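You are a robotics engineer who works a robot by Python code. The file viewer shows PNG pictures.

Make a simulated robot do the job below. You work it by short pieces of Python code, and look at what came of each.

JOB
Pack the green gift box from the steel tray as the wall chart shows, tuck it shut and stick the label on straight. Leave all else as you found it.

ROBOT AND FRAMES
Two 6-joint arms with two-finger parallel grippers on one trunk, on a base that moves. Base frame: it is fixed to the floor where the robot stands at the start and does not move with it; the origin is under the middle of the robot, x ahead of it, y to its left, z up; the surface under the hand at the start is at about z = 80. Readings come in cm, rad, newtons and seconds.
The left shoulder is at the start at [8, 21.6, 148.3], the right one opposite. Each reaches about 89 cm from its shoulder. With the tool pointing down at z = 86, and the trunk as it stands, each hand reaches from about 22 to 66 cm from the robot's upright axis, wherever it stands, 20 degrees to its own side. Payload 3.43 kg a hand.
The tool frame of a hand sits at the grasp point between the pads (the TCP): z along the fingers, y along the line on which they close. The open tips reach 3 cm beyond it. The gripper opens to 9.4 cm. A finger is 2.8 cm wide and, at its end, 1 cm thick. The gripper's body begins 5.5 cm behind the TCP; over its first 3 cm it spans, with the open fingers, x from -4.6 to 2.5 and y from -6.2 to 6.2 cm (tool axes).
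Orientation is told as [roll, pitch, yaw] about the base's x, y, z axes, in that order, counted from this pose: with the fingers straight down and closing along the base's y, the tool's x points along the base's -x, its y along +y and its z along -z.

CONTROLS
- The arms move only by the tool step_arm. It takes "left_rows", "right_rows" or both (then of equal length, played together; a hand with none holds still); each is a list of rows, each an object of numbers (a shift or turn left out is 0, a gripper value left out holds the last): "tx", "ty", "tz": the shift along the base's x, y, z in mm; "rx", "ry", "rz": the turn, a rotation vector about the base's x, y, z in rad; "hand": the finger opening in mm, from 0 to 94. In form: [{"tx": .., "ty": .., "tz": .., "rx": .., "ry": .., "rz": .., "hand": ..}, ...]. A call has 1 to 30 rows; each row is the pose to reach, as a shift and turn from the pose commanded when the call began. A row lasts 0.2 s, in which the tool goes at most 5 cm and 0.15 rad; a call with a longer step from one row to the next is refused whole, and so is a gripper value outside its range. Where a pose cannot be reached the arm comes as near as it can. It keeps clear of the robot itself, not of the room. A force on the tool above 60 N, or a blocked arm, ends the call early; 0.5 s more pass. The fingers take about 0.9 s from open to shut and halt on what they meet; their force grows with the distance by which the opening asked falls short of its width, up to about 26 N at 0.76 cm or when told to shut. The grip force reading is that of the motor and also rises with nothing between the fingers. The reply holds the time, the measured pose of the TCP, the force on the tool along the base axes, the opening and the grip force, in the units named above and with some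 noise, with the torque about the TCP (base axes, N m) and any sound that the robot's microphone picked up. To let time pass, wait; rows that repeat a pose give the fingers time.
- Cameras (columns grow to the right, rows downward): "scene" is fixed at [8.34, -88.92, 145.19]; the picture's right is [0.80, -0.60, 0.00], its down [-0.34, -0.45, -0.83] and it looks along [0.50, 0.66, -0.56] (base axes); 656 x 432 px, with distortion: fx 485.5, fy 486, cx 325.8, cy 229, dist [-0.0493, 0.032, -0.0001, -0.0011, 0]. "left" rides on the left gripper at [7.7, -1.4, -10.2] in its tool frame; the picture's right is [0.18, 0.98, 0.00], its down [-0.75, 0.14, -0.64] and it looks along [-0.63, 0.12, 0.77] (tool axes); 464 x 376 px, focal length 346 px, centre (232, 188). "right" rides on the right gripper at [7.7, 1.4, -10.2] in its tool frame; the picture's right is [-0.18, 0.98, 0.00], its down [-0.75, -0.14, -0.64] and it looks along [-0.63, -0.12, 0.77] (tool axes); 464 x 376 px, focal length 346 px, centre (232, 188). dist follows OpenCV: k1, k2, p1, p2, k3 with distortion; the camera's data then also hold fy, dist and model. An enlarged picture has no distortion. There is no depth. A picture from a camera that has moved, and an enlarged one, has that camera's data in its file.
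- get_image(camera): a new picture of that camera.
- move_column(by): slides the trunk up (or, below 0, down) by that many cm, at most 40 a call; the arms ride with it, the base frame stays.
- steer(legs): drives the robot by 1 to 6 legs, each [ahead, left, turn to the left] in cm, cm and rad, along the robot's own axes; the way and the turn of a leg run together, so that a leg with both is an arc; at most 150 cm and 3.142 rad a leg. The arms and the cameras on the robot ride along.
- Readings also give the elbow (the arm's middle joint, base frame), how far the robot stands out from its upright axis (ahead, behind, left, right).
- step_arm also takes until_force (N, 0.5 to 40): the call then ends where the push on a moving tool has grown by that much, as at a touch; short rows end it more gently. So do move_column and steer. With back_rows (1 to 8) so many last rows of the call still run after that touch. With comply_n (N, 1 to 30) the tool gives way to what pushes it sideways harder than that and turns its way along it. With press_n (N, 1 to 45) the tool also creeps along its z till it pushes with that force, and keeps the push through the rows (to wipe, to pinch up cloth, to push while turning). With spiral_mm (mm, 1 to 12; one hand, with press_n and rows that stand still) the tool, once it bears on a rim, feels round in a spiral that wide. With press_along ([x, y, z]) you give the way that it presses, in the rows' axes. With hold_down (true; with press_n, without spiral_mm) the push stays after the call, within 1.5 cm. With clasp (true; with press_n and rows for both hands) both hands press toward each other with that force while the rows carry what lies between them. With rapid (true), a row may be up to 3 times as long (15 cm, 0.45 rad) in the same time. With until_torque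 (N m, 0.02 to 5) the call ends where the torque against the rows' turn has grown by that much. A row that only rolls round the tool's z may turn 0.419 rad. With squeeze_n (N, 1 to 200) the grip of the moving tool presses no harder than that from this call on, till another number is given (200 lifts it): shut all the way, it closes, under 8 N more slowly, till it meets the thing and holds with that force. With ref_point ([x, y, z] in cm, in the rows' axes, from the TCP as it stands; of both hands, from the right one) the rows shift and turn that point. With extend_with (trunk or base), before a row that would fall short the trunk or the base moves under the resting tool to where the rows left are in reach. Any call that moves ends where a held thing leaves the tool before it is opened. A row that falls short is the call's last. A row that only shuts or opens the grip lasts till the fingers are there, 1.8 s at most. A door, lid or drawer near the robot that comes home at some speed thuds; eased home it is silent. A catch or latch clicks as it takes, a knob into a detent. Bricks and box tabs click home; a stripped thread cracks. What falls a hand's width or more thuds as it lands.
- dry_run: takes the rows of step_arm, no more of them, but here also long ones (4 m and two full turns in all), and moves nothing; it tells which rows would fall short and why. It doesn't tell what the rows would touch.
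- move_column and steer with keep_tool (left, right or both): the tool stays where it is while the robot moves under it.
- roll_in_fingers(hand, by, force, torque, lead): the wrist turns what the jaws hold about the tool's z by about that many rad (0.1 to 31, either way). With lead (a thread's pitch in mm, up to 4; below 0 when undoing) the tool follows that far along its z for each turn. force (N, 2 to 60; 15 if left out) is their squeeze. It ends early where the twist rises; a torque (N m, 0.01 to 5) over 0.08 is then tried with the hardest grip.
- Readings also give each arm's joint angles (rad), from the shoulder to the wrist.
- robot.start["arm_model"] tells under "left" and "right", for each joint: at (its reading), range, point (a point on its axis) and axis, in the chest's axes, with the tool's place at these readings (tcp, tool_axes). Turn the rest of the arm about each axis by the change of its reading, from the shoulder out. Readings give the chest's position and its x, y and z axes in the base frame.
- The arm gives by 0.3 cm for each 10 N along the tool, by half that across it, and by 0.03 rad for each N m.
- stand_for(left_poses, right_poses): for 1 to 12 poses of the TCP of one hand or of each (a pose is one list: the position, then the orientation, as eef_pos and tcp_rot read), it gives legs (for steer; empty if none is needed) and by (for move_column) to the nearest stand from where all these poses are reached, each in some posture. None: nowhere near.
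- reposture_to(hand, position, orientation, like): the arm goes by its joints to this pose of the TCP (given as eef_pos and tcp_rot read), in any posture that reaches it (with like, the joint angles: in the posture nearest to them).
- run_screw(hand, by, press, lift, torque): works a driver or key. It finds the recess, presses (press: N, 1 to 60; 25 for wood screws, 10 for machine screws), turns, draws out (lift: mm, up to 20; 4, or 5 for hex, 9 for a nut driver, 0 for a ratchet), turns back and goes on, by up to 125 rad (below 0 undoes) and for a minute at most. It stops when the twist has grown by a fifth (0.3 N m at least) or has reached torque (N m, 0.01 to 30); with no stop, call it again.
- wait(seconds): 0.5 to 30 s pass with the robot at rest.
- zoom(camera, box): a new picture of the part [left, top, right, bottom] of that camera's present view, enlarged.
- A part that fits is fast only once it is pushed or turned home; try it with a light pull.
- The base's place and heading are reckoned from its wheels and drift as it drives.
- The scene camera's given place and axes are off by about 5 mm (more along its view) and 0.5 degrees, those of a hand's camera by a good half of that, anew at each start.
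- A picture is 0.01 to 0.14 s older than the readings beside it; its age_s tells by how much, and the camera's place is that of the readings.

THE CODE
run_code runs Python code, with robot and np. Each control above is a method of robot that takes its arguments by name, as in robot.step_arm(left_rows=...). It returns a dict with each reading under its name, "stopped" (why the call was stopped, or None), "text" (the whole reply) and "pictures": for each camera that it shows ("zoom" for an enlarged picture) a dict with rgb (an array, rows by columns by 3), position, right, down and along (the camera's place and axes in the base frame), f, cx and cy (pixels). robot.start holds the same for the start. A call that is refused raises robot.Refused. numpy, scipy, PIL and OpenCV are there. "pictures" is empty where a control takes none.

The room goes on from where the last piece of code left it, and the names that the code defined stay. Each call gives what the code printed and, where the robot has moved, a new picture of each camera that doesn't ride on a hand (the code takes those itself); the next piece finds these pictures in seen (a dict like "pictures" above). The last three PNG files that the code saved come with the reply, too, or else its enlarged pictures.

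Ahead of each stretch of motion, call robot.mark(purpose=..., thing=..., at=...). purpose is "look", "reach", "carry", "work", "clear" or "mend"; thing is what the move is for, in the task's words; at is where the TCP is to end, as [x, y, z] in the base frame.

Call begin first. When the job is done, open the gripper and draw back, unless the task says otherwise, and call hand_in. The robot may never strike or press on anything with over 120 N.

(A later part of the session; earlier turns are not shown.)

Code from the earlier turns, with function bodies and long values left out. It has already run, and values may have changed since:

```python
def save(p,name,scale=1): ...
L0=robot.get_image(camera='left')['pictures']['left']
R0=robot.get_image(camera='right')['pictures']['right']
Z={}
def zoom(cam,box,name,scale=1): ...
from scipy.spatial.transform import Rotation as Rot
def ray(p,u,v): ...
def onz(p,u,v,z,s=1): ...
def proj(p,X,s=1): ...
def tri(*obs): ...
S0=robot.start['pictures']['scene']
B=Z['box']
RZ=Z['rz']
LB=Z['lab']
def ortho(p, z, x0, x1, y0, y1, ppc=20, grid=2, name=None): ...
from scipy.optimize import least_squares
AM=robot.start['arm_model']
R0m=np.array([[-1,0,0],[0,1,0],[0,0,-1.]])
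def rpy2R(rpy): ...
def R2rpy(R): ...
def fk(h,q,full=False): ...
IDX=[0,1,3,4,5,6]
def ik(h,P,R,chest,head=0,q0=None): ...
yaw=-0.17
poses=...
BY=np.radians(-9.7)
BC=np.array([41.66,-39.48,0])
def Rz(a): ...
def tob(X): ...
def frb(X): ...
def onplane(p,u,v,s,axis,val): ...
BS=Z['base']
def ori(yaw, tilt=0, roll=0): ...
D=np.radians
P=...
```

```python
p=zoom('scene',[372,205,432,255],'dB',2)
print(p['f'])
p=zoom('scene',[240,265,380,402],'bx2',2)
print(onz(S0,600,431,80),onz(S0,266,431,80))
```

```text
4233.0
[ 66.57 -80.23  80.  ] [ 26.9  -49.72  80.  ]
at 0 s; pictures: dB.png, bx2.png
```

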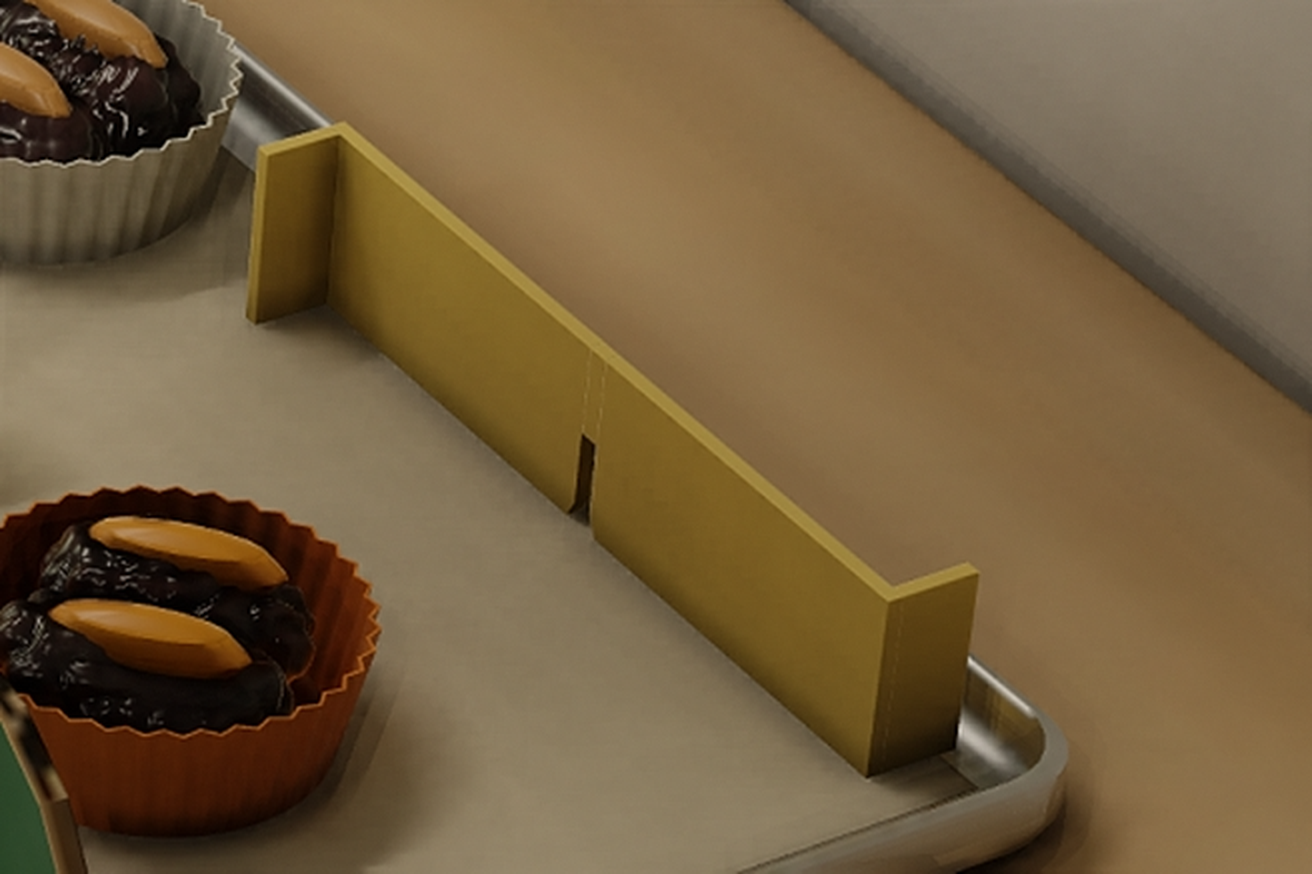

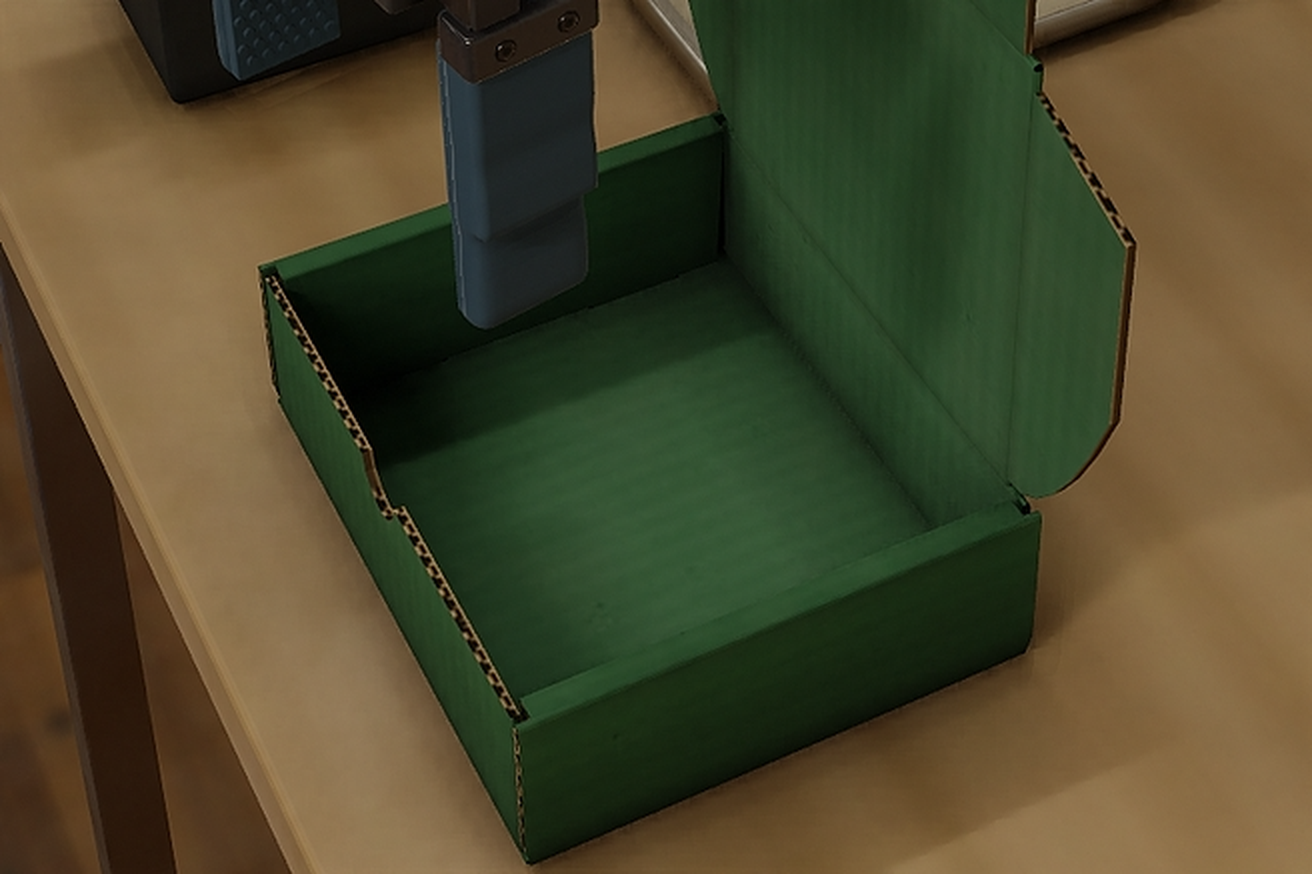

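```python
from scipy.interpolate import PchipInterpolator
dB=Z['dB']
for n,a in [('L bot',(327,303)),('R bot',(868,776)),('slot l',(567,513)),('slot r',(594,537)),('foot tip',(255,323)),('foot R',(957,748))]: print(n,onz(dB,*a,80.3,2))
for z in (83,83.1,83.2,83.3): print(z,onz(dB,338,137,z,2),onz(dB,890,602,z,2))
ST=dict(robot.start)
def upd(r):
    for k,v in r.items():
        if k not in('pictures',): ST[k]=v
    return r
def pose(h): return np.array(ST[h+'_eef_pos'],float),rpy2R(ST[h+'_tcp_rot'])
CMD={h:pose(h) for h in('left','right')}
OPEN={'left':94.,'right':94.}
def sync(hs=('left','right')):
    for h in hs: CMD[h]=pose(h)
def curve(h,wps):
    p0,R0=CMD[h]; pts=[np.r_[p0,0,0,0,OPEN[h]]]
    for w in wps:
        p,R=w[0],w[1]; g=w[2] if len(w)>2 and w[2] is not None else pts[-1][6]
        rv=Rot.from_matrix(R@R0.T).as_rotvec() if R is not None else pts[-1][3:6]
        pts.append(np.r_[pts[-1][:3] if p is None else p,rv,g])
    pts=np.array(pts)
    seg=np.maximum.reduce([np.linalg.norm(np.diff(pts[:,:3],axis=0),axis=1)/4.6,np.linalg.norm(np.diff(pts[:,3:6],axis=0),axis=1)/.135,np.full(len(pts)-1,.05)])
    s=np.r_[0,np.cumsum(seg)]
    return PchipInterpolator(s/s[-1],pts,axis=0),s[-1]
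def ease(n,a=.22):
    t=(np.arange(400)+.5)/400; v=np.minimum(1,np.minimum(t/a,(1-t)/a)*.8+.2); c=np.r_[0,np.cumsum(v)]; c/=c[-1]
    return np.interp(np.arange(1,n+1)/n,np.linspace(0,1,401),c)
def mkrows(paths,speed=.8,nmin=2):
    cs={h:curve(h,w) for h,w in paths.items()}
    n=max(nmin,int(np.ceil(max(c[1] for c in cs.values())/speed)))
    while True:
        ok=True; out={}
        for h,(f,_) in cs.items():
            V=f(ease(n)); V[:,:3]-=CMD[h][0]; W=np.vstack([np.zeros(7),V])
            dp=np.linalg.norm(np.diff(W[:,:3],axis=0),axis=1).max()
            Rs=Rot.from_rotvec(W[:,3:6]); dr=(Rs[1:]*Rs[:-1].inv()).magnitude().max()
            if dp>4.9 or dr>.147: ok=False
            out[h]=V
        if ok: return out
        n+=1
def torows(V,hand=True):
    return [dict(tx=float(v[0]*10),ty=float(v[1]*10),tz=float(v[2]*10),rx=float(v[3]),ry=float(v[4]),rz=float(v[5]),**({'hand':float(np.clip(v[6],0,94))} if hand else {})) for v in V]
def show(r,hs=('left','right')):
    print('t',r.get('time_s'),'stopped:',r.get('stopped'))
    for h in hs:
        print(' ',h,'pos',np.array(ST[h+'_eef_pos']),'rpy',np.degrees(ST[h+'_tcp_rot']).round(1),'err',np.array(ST[h+'_eef_pos'])-CMD[h][0],'F',ST[h+'_contact_force'],'T',ST[h+'_torque'],'open',ST[h+'_opening'],'grip',ST[h+'_grasp_force'])
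    known=set(robot.start.keys())
    print('  chest',ST['chest position'],{k:v for k,v in r.items() if k not in known})
def play(Vs,dry=False,**kw):
    args={h+'_rows':torows(V,hand=bool(np.any(np.abs(V[:,6]-OPEN[h])>1e-6))) for h,V in Vs.items()}
    if dry:
        r=robot.dry_run(**args); print(len(list(Vs.values())[0]),'rows:',r['text']); return r
    r=upd(robot.step_arm(**args,**kw))
    for h,V in Vs.items():
        p0,R0=CMD[h]; CMD[h]=(p0+V[-1,:3],Rot.from_rotvec(V[-1,3:6]).as_matrix()@R0); OPEN[h]=float(V[-1,6])
    show(r,list(Vs))
    if r['stopped']: print(r['text']); sync(list(Vs))
    return r
def go(dry=False,speed=.8,nmin=2,left=None,right=None,**kw):
    paths={h:w for h,w in(('left',left),('right',right)) if w}
    return play(mkrows(paths,speed,nmin),dry,**kw)
def grip(h,mm,**kw):
    V=np.zeros((1,7)); V[0,6]=mm; return play({h:V},**kw)
def pic(cam,name=None,scale=2):
    p=robot.get_image(camera=cam)['pictures'][cam]
    if name: save(p,name+'.png',scale); Z[name]=p
    return p
def zoomat(cam,X,w,name,scale=2):
    p=pic(cam); u,v=proj(p,X); H,W=p['rgb'].shape[:2]; hh=w*H/W
    l=float(np.clip(u-w/2,0,W-w)); t=float(np.clip(v-hh/2,0,H-hh))
    return zoom(cam,[l,t,l+w,t+hh],name,scale)
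LP=[([42,14,103],ori(D(-50),D(20)),94)]
RP=[([42,-22.3,103.5],ori(D(-15),D(15)),30)]
go(dry=True,left=LP,right=RP)
```

```text
L bot [ 78.93 -18.94  80.3 ]
R bot [ 76.94 -31.28  80.3 ]
slot l [ 78.   -24.66  80.3 ]
slot r [ 77.9  -25.29  80.3 ]
foot tip [ 77.79 -18.71  80.3 ]
foot R [ 78.29 -31.54  80.3 ]
83 [ 78.94 -18.89  83.  ] [ 76.98 -31.24  83.  ]
83.1 [ 78.83 -19.    83.1 ] [ 76.87 -31.33  83.1 ]
83.2 [ 78.71 -19.11  83.2 ] [ 76.76 -31.42  83.2 ]
83.3 [ 78.6  -19.22  83.3 ] [ 76.65 -31.52  83.3 ]
9 rows: every row is in reach
at 0 s; pictures: scene
```

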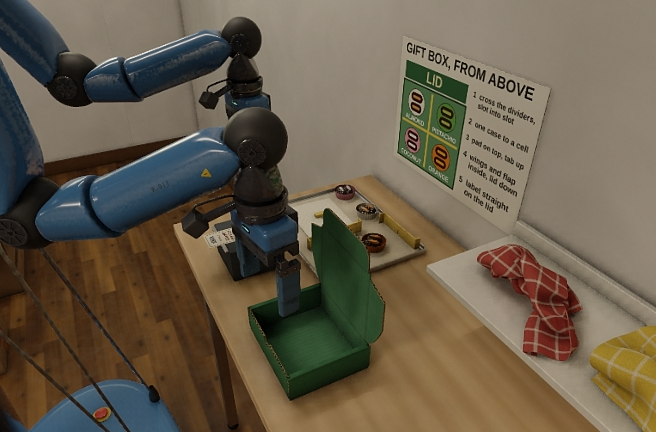

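```python
robot.mark(purpose='reach',thing='first divider (slot up) on the steel tray',at=[55,-18,96.5])
go(left=LP,right=RP)
pic('left','l1'); pic('right','r1')
```

```text
t 2.3 stopped: None
  left pos [ 42.04  13.95 103.  ] rpy [  0.  -20.3 -49.9] err [ 0.04 -0.05  0.  ] F [0.7, -0.1, 0.4] T [0.0, 0.01, -0.02] open 9.4 grip 0.0
  right pos [ 42.01 -22.21 103.49] rpy [ -0.1 -15.  -15.1] err [ 0.01  0.09 -0.01] F [-0.3, 0.3, 0.1] T [-0.01, -0.01, 0.0] open 2.99 grip 0.0
  chest [0.06, 0.03, 148.24] {"left joints allow a turn about the tool's z of": [2.269, -3.665], "right joints allow a turn about the tool's z of": [2.618, -3.142]}
at 2 s; pictures: scene, l1.png, r1.png
```

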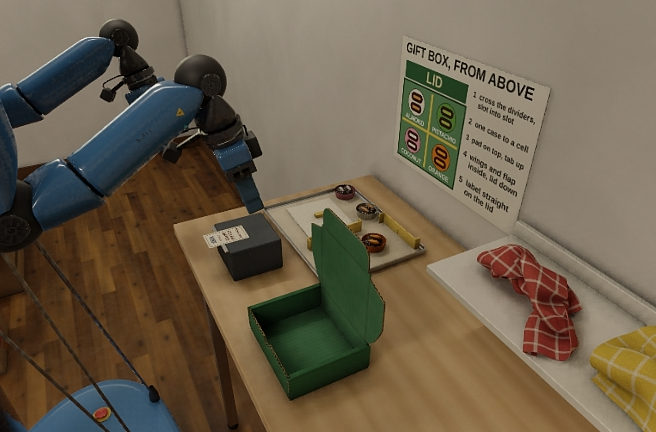

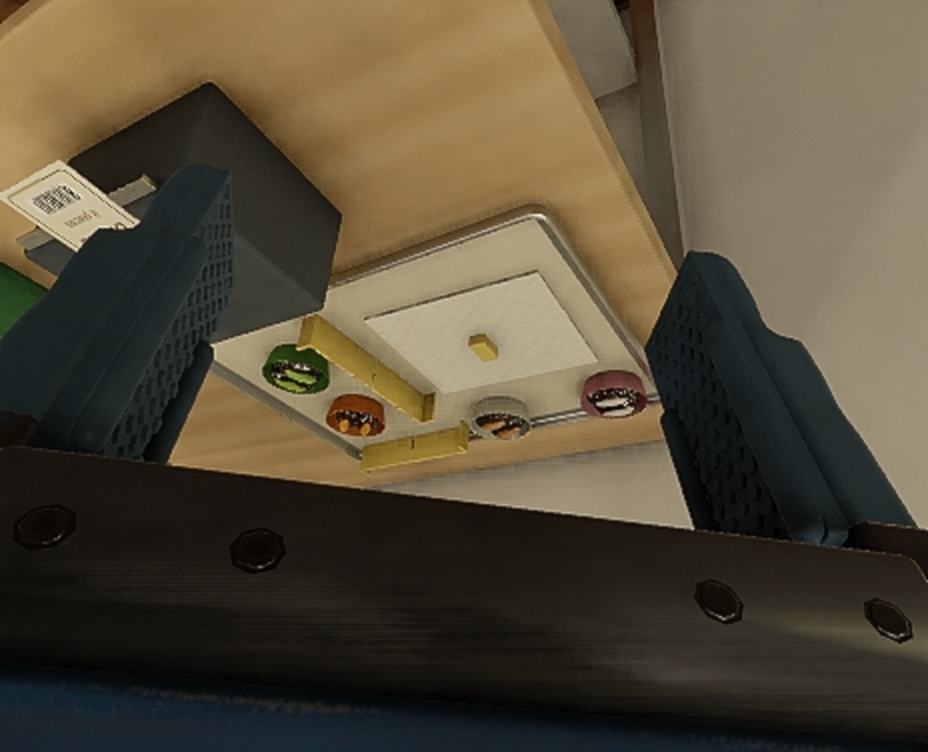

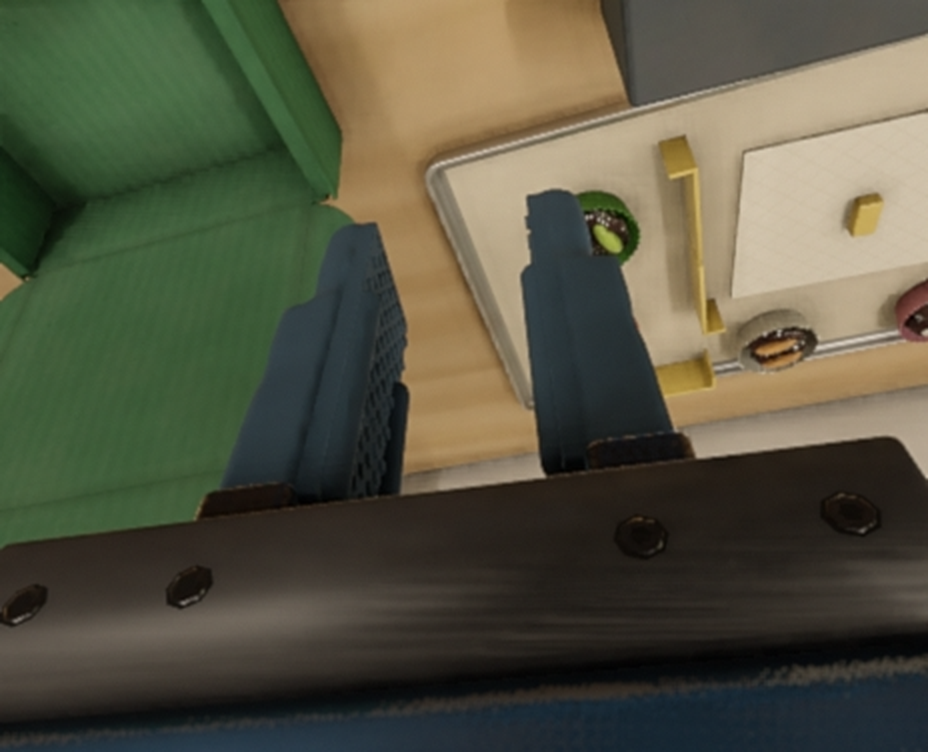

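```python
zoom('left',[125,150,245,247],'lA',2.5)
zoom('left',[0,60,110,149],'lLab',2)
zoom('scene',[190,205,300,285],'sLab',2)
zoom('right',[310,60,440,200],'rA0',2.5); zoom('right',[130,80,350,260],'rF',2.5)
zoom('left',[125,150,245,247],'lA',2.5)
zoom('left',[0,60,110,149],'lLab',2)
zoom('scene',[190,205,300,285],'sLab',2)
```

```text
at 2 s; pictures: lA.png, lLab.png, sLab.png
```

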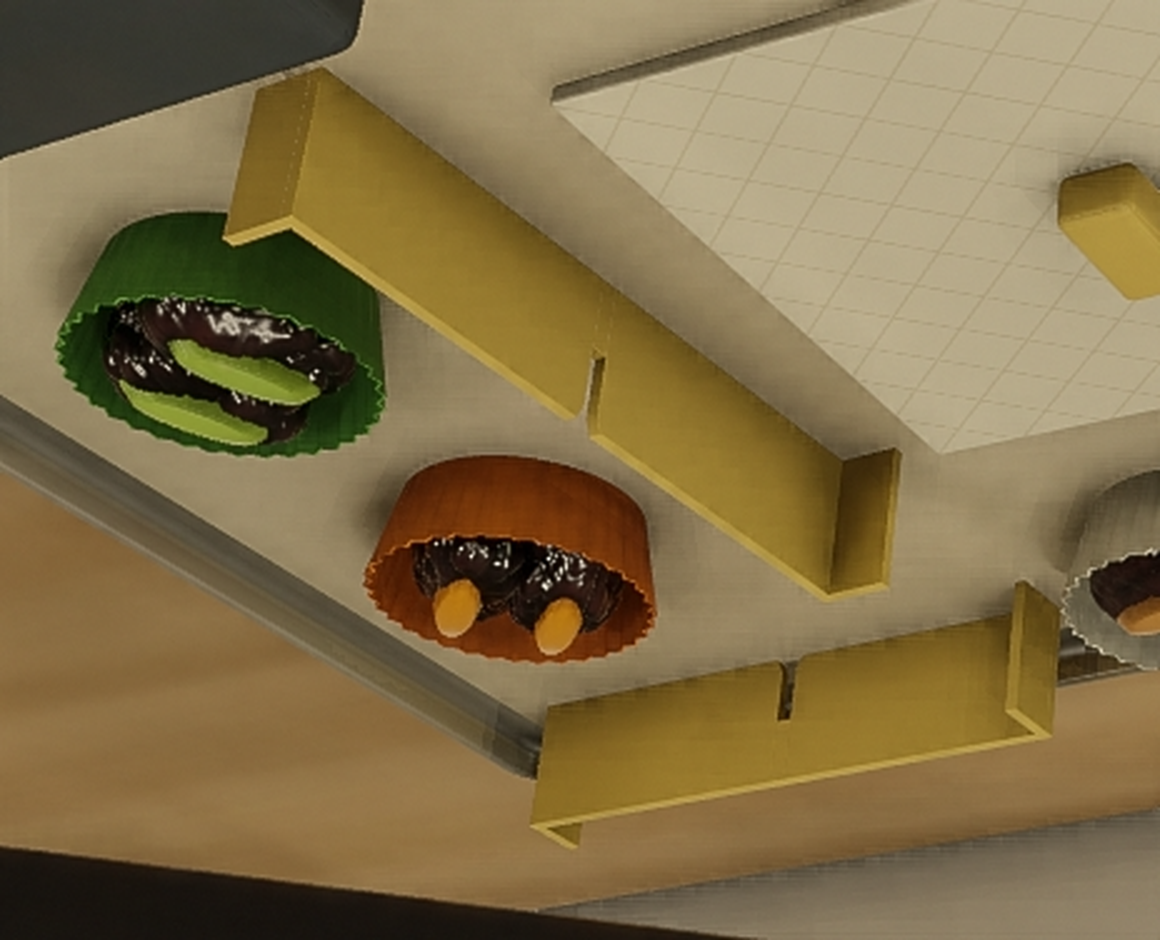

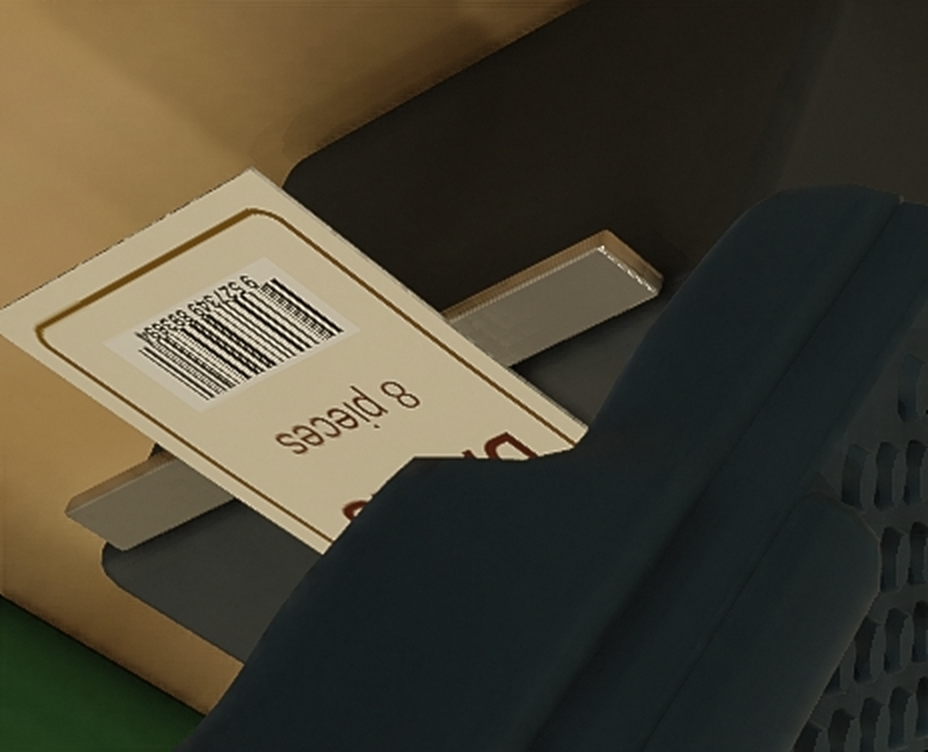

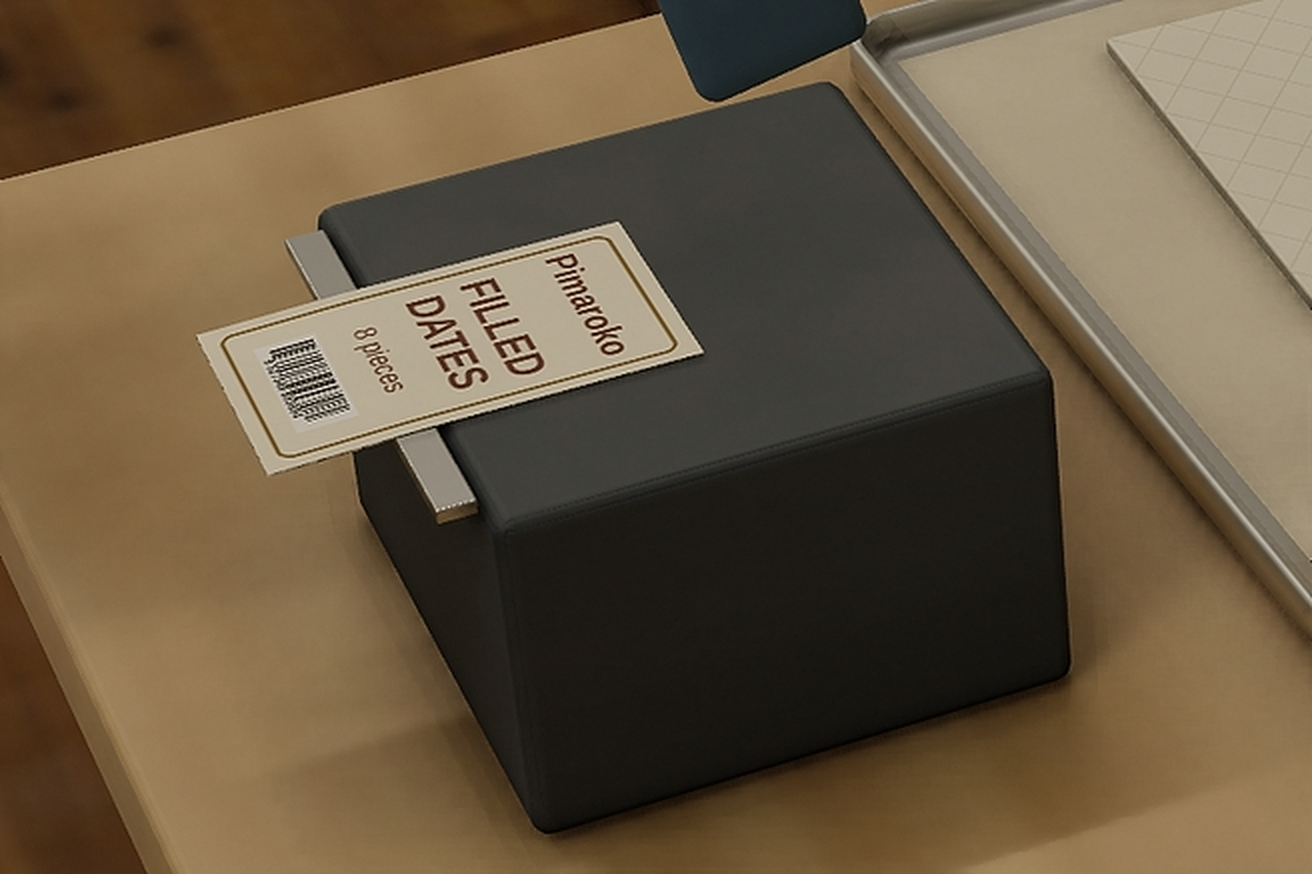

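View /workdir/runs/start0/rA0.png

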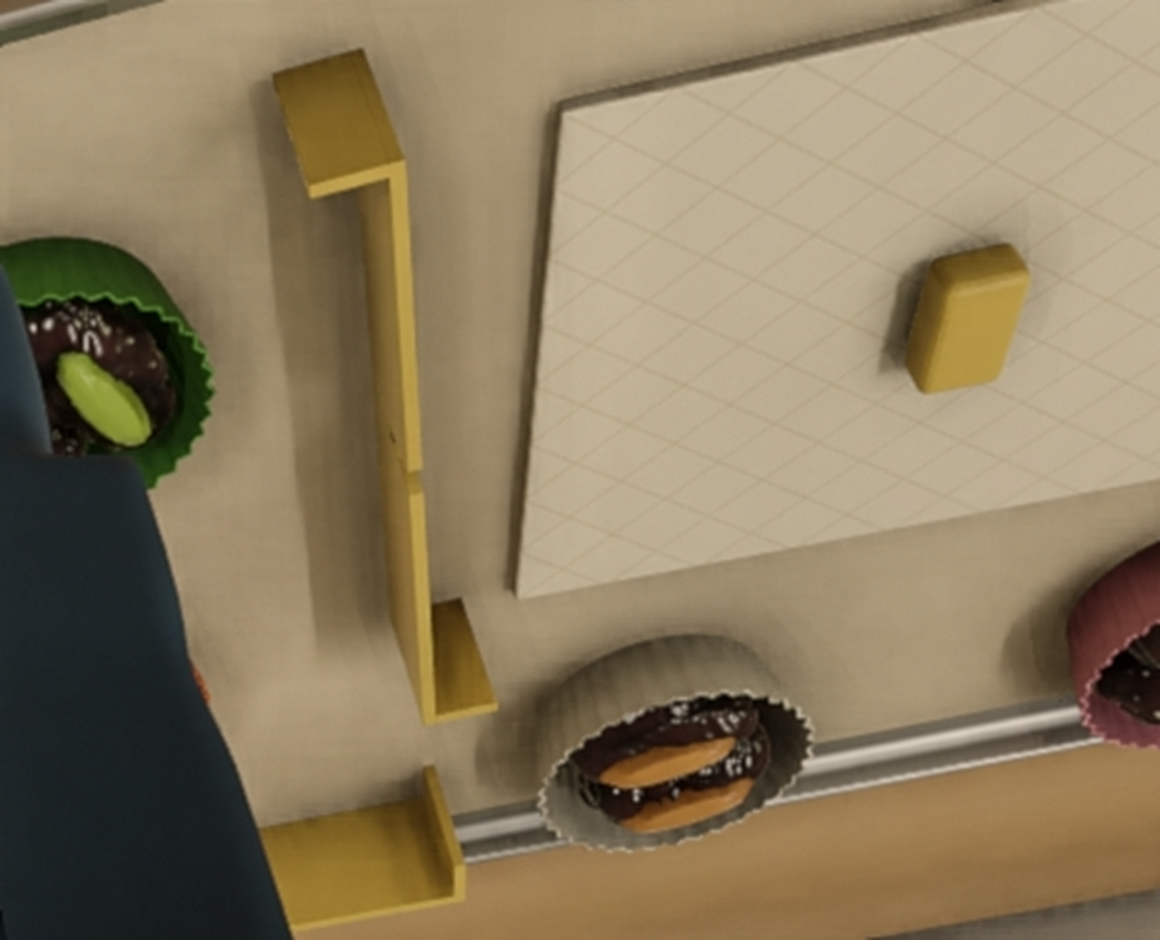

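View /workdir/runs/start0/rF.png

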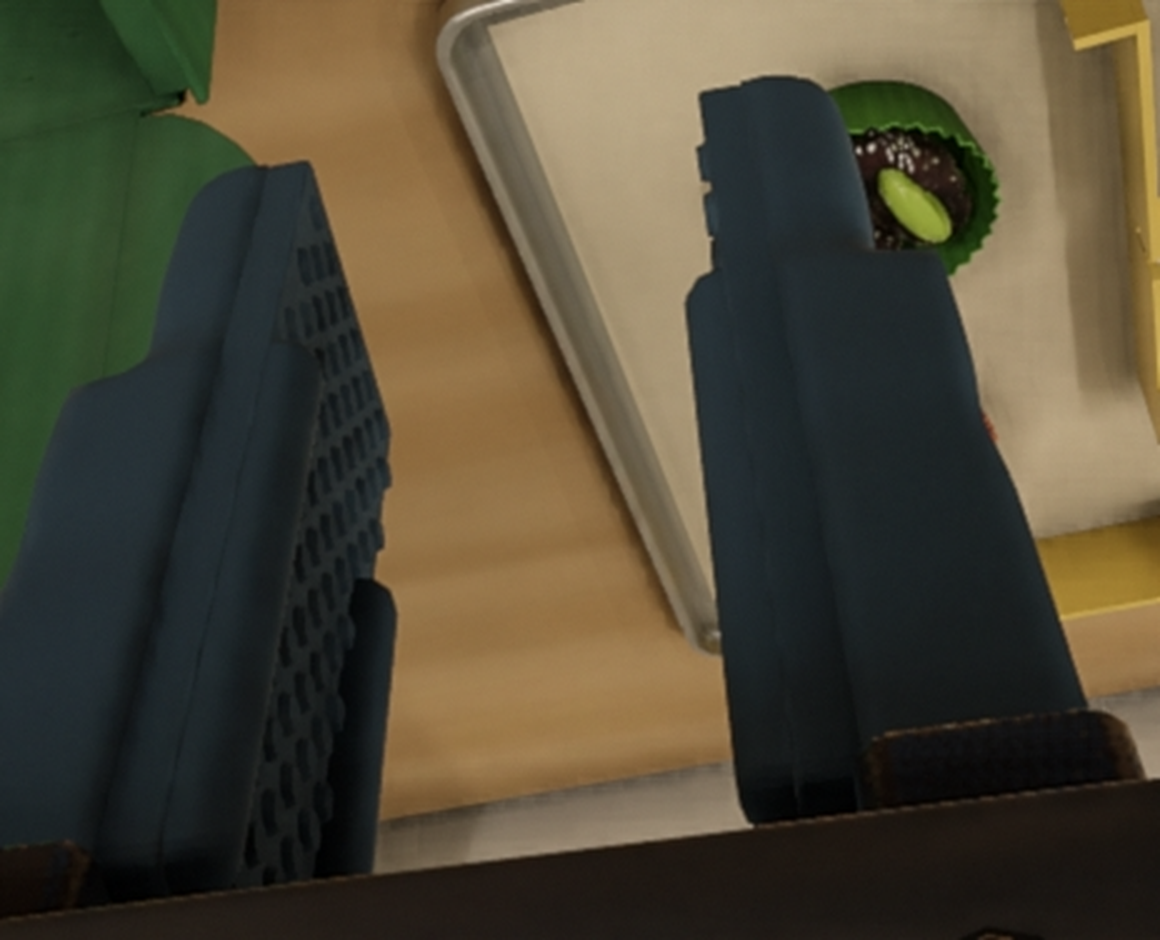

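```python
Z['L0']=L0; Z['R0']=R0
MOUNT={}
def mount(h,p,P,R): MOUNT[h]=(R.T@(p['position']-P), R.T@np.array([p['right'],p['down'],p['along']]).T)
mount('left',Z['l1'],*pose('left')); mount('right',Z['r1'],*pose('right'))
print(MOUNT)
IMG={} # name -> (cam, epoch, scale)
for n,c,s in [('L0','left',2),('lz1','left',2),('lz2','left',2.5),('lA','left',2.5),('l1','left',2),('lLab','left',2),('R0','right',2),('rz','right',2.5),('rA0','right',2.5),('rF','right',2.5),('r1','right',2),('box','scene',2),('tray','scene',1.6),('dB','scene',2),('sLab','scene',2),('bx2','scene',2)]: IMG[n]=(c,0,s)
OBS={
'padNR':[('lz1',843,320),('lA',553,100),('rA0',563,110)],
'padFR':[('lz2',311,386),('lA',942,453),('rA0',518,598)],
'padFL':[('lz2',921,566),('tray',329,178),('l1',598,361)],
'padNL':[('lz2',1151,149),('sLab',1107,41),('l1',538,273)],
'A_nl_top':[('lz1',650,213),('lA',293,217),('rA0',405,161)],
'A_nl_bot':[('lz1',691,150),('lA',324,67),('rA0',362,49)],
'A_nfoot_top':[('lz1',557,189),('lA',223,236),('rA0',308,187)],
'A_ffoot_bot':[('lz2',263,364),('rA0',461,599),('lA',895,449)],
'A_fr_top':[('rA0',425,723),('lA',826,601),('tray',535,322)],
'B_fl_top':[('dB',344,123),('lz2',163,667),('rA0',464,899),('lA',1051,737)],
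'B_nr_top':[('dB',890,602),('lA',531,826)],
'B_nr_bot':[('dB',868,776),('lA',548,707)],
'labNL':[('sLab',196,334),('lLab',251,169)],
'barL':[('sLab',286,240),('lLab',601,246)],
'barR':[('sLab',437,513),('lLab',66,513)],
'FRbot':[('bx2',531,864),('rz',95,86)],
'FRtop':[('bx2',523,727),('rz',52,156)],
'FLtop':[('bx2',259,266),('rz',1076,138)],
'BRtop':[('bx2',1041,516),('rz',151,786)],
'BLtop':[('bx2',716,114),('rF',203,103)],
}
FOBS=[('rF',308,161,-1,3.0),('rF',700,92,1,3.0),('R0',232,248,-1,9.4),('R0',686,165,1,9.4),('lz1',670,263,-1,9.4),('L0',690,251,1,9.4)]
CAMS=['scene','left','right']; CAL={c:np.zeros(6) for c in CAMS}; DRIFT={0:np.zeros(3)}
def fixcam(p,cam,cal=None):
    c=(CAL if cal is None else cal)[cam]; M=np.array([p['right'],p['down'],p['along']]).T
    q=dict(p); q['position']=p['position']+M@c[:3]; M=M@Rot.from_rotvec(c[3:]).as_matrix()
    q['right'],q['down'],q['along']=M.T; return q
def w2e(X,d): return Rz(d[2])@np.array(X,float)+np.array([d[0],d[1],0])   # epoch-0 frame -> readings frame of an epoch
def toolcam(p,cam):
    q=dict(p); q['position']=MOUNT[cam][0]; q['right'],q['down'],q['along']=MOUNT[cam][1].T; return q
PT={}
def ba(verbose=True):
    names=list(OBS); eps=sorted({IMG[o[0]][1] for v in OBS.values() for o in v}-{0})
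    X0=[PT.get(n,tri(*[(Z[i],u,v,IMG[i][2]) for i,u,v in OBS[n]])[0]) for n in names]
    x0=np.r_[np.concatenate([CAL[c] for c in CAMS]),1.3,0,3,np.concatenate([DRIFT.get(e,np.zeros(3)) for e in eps]+[np.zeros(0)]),np.ravel(X0)]
    def un(x):
        cal={c:x[6*i:6*i+6] for i,c in enumerate(CAMS)}; dr={0:np.zeros(3)}
        for j,e in enumerate(eps): dr[e]=x[21+3*j:24+3*j]
        return cal,x[18:21],dr,x[21+3*len(eps):].reshape(-1,3)
    def f(x,lab=None):
        cal,fg,dr,X=un(x); r=[]; C={i:fixcam(Z[i],IMG[i][0],cal) for i in IMG}
        for n,Xn in zip(names,X):
            for i,u,v in OBS[n]:
                c,e,s=IMG[i]; Y=w2e(Xn,dr[e]); dist=np.linalg.norm(Y-C[i]['position'])
                d=(proj(C[i],Y,s)-[u,v])/(Z[i]['f']*s)*dist
                r+=list(d/.05)
                if lab is not None: lab.append((n,i,d))
        for i,u,v,sg,op in FOBS:
            c,e,s=IMG[i]; q=fixcam(toolcam(Z[i],c),c,cal)
            d=(proj(q,[fg[0],sg*(op/2+fg[1]),fg[2]],s)-[u,v])/(Z[i]['f']*s)*15; r+=list(d/.03)
            if lab is not None: lab.append(('finger',i,d))
        for c in CAMS:
            k=1 if c=='scene' else .55
            r+=list(cal[c][:3]/(.45*k))+list(cal[c][3:]/(D(.45)*k))
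        r+=[(fg[0]-1.3)/.15,fg[1]/.05,(fg[2]-3)/.08]
        return np.array(r)
    s=least_squares(f,x0,loss='soft_l1'); cal,fg,dr,X=un(s.x); CAL.update(cal); DRIFT.update(dr); PT.update(dict(zip(names,X)))
    lab=[]; f(s.x,lab)
    for c in CAMS: print(c,CAL[c][:3],np.degrees(CAL[c][3:]))
    print('finger',fg,'drift',{e:(d[:2],round(np.degrees(d[2]),2)) for e,d in dr.items()},'rms',np.sqrt(np.mean([l[2]**2 for l in lab])))
    print('bad',[(a,b,d) for a,b,d in lab if np.linalg.norm(d)>.09])
    if verbose:
        for n in names: print(n,PT[n])
ba()
```

```text
{'left': (array([  7.78,  -1.36, -10.3 ]), array([[ 0.18, -0.75, -0.63],
       [ 0.98,  0.14,  0.12],
       [ 0.  , -0.64,  0.77]])), 'right': (array([  7.77,   1.36, -10.12]), array([[-0.19, -0.75, -0.63],
       [ 0.98, -0.14, -0.12],
       [-0.  , -0.64,  0.77]]))}
scene [-0.2  -0.23  0.17] [-0.02  0.28 -0.01]
left [ 0.07 -0.1   0.22] [-0.   -0.01 -0.1 ]
right [0.32 0.09 0.03] [ 0.06 -0.68 -0.08]
finger [1.31 0.07 2.96] drift {0: (array([0., 0.]), np.float64(0.0))} rms 0.024641142340270632
bad [('BLtop', 'bx2', array([ 0.05, -0.07])), ('BLtop', 'rF', array([-0.02, -0.13]))]
padNR [ 61.03 -13.57  80.64]
padFR [ 72.94 -15.97  80.68]
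padFL [75.76 -2.21 80.6 ]
padNL [63.89  0.22 80.57]
A_nl_top [ 58.53 -16.19  83.17]
A_nl_bot [ 58.56 -16.23  80.38]
A_nfoot_top [ 58.36 -17.62  83.14]
A_ffoot_bot [ 72.77 -17.02  80.38]
A_fr_top [ 72.79 -18.39  83.13]
B_fl_top [ 79.65 -18.74  83.12]
B_nr_top [ 77.31 -31.33  83.18]
B_nr_bot [ 77.3  -31.34  80.41]
labNL [38.31 -7.51 87.4 ]
barL [41.16 -5.54 87.34]
barR [ 39.32 -15.34  87.38]
FRbot [ 33.11 -47.31  80.02]
FRtop [ 33.07 -47.22  85.12]
FLtop [ 36.11 -29.52  85.07]
BRtop [ 47.39 -49.79  85.12]
BLtop [ 50.25 -32.14  85.22]
at 2 s; pictures: none, as the robot has not moved
```

```python
r=upd(robot.steer(legs=[[11,0,0.1]])); sync(); show(r); print(ST['robot x, y, heading'])
if not r['stopped']:
    r=upd(robot.move_column(by=-7)); sync(); show(r)
pic('left','l2'); pic('right','r2')
```

```text
t 7.9 stopped: stopped in leg 1: the robot was blocked (the scanner: something stands in the base's way); the commanded pose is now the measured one
  left pos [ 50.51  18.24 103.07] rpy [ -0.1 -20.3 -44.5] err [0. 0. 0.] F [-0.1, 0.0, 0.3] T [-0.02, 0.03, -0.01] open 9.4 grip 0.2
  right pos [ 53.8  -17.74 103.51] rpy [  0.  -15.   -9.6] err [0. 0. 0.] F [-0.7, -0.5, 0.1] T [-0.03, 0.02, -0.04] open 2.99 grip 0.1
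  chest [9.96, 0.53, 148.26] {'stops so far': 1, 'stopped in leg 1': "the robot was blocked (the scanner: something stands in the base's way); the commanded pose is now the measured one"}
[9.86, 0.37, 0.094]
at 8 s; pictures: scene, l2.png, r2.png
```

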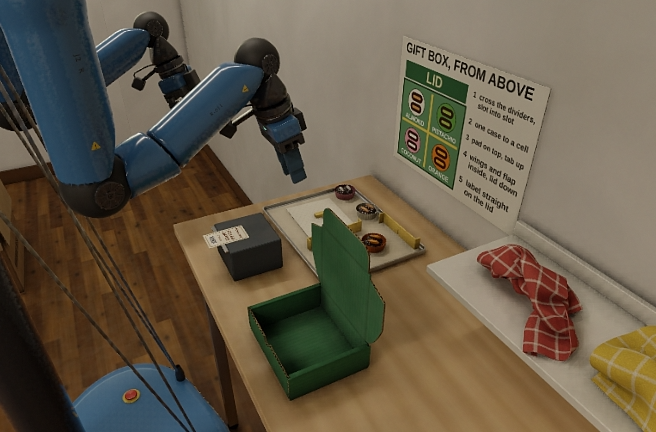

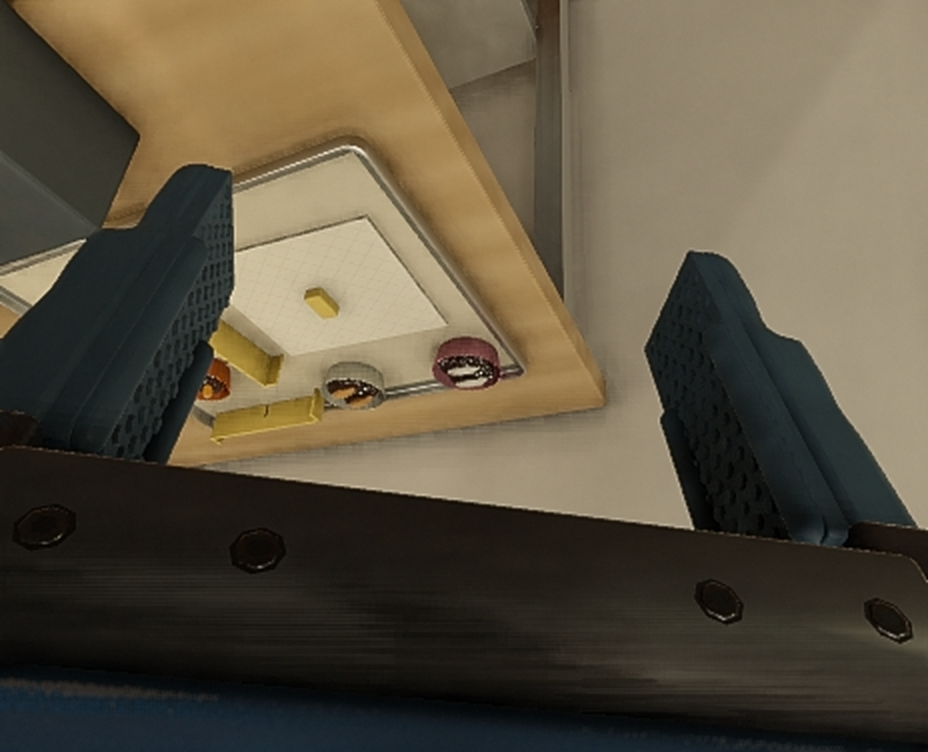

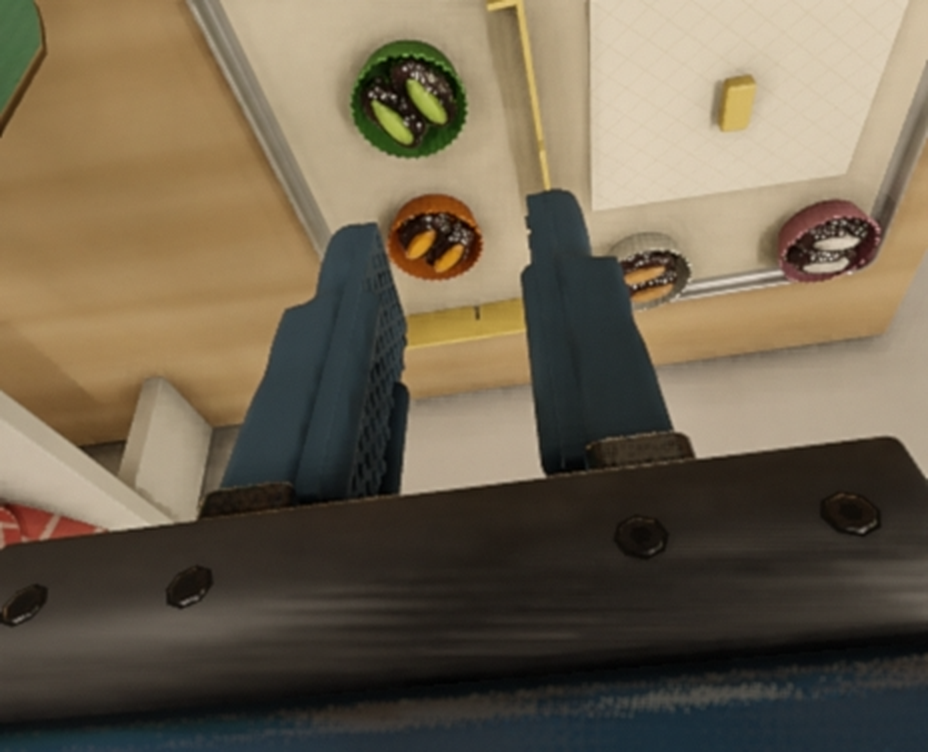

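```python
zoom('scene',[400,190,560,295],'shelf',1.5)
zoom('right',[160,0,380,178],'r2a',2.5)
zoom('right',[280,0,464,160],'r2b',2.5)
SC=fixcam(S0,'scene'); R2=fixcam(Z['r2'],'right')
print('table far edge',tob(onz(R2,880,337,80,2)),tob(onz(R2,420,397,80,2)),tob(onz(R2,100,443,80,2)))
for z in (88,90,92,94,96,98):
    print(z,onz(SC,428,266,z),onz(SC,513,235,z),'| r2',onz(R2,0,392,z,2),onz(R2,170,518,z,2))
P['Bg']=([78.3,-23,84.5],ori(D(-100))); P['Aup']=([60,-17.6,95],ori(D(-9),D(10))); P['Ap-up']=(frb([-1,0,90]),ori(BY-D(90))); P['Bpup']=(frb([-1,0,91]),ori(BY))
for cz in (141,140,139,138):
    out=[]
    for n,(p,R) in P.items():
        q,e,m=ik('right',p,R,np.array([9.96,.53,cz]),.094,[0,.5,0,1.4,0,-1.8,0])
        out.append('%s:%.1f/%.2f'%(n,e,m))
    print(cz,' '.join(out))
```

```text
table far edge [44.61 49.54 80.  ] [44.11 14.02 80.  ] [ 44.36 -14.68  80.  ]
88 [ 67.52 -43.33  88.  ] [ 89.36 -47.05  88.  ] | r2 [ 66.28 -50.23  88.  ] [ 84.34 -53.19  88.  ]
90 [ 65.45 -44.91  90.  ] [ 86.53 -48.5   90.  ] | r2 [ 64.4  -47.17  90.  ] [ 80.91 -49.88  90.  ]
92 [ 63.38 -46.49  92.  ] [ 83.7  -49.95  92.  ] | r2 [ 62.52 -44.11  92.  ] [ 77.49 -46.56  92.  ]
94 [ 61.32 -48.07  94.  ] [ 80.87 -51.4   94.  ] | r2 [ 60.64 -41.04  94.  ] [ 74.06 -43.24  94.  ]
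96 [ 59.25 -49.65  96.  ] [ 78.04 -52.85  96.  ] | r2 [ 58.76 -37.98  96.  ] [ 70.63 -39.92  96.  ]
98 [ 57.19 -51.23  98.  ] [ 75.21 -54.3   98.  ] | r2 [ 56.88 -34.92  98.  ] [ 67.21 -36.61  98.  ]
141 Ag:0.0/0.39 Aup:0.0/0.17 Ap+:0.0/0.32 Ap-:0.0/0.32 Ap-up:0.0/0.14 Bg:0.2/0.18 Bp:0.0/0.32 Bpup:0.0/0.11 coco:0.0/0.42 alm:0.0/0.83 pis:0.0/0.44 FR:0.0/0.53 FRup:0.0/0.18 FL:0.0/0.52 FLup:0.0/0.19 mid:2.0/0.00
140 Ag:0.0/0.36 Aup:0.0/0.14 Ap+:0.0/0.29 Ap-:0.0/0.29 Ap-up:0.0/0.11 Bg:0.0/0.36 Bp:0.0/0.29 Bpup:0.0/0.07 coco:0.0/0.53 alm:0.0/0.79 pis:0.0/0.41 FR:0.0/0.50 FRup:0.0/0.15 FL:0.0/0.49 FLup:0.0/0.16 mid:2.6/0.00
139 Ag:0.0/0.33 Aup:0.0/0.11 Ap+:0.0/0.25 Ap-:0.0/0.25 Ap-up:0.0/0.07 Bg:0.0/0.48 Bp:0.0/0.25 Bpup:0.0/0.04 coco:0.0/0.61 alm:0.0/0.75 pis:0.0/0.38 FR:0.0/0.47 FRup:0.0/0.11 FL:0.0/0.46 FLup:0.0/0.14 mid:3.1/0.00
138 Ag:0.0/0.29 Aup:0.0/0.08 Ap+:0.0/0.22 Ap-:0.0/0.22 Ap-up:0.0/0.04 Bg:0.0/0.57 Bp:0.0/0.22 Bpup:0.0/0.01 coco:0.0/0.68 alm:0.0/0.72 pis:0.0/0.35 FR:0.0/0.44 FRup:0.0/0.08 FL:0.0/0.42 FLup:0.0/0.11 mid:3.6/0.00
at 8 s; pictures: shelf.png, r2a.png, r2b.png
```

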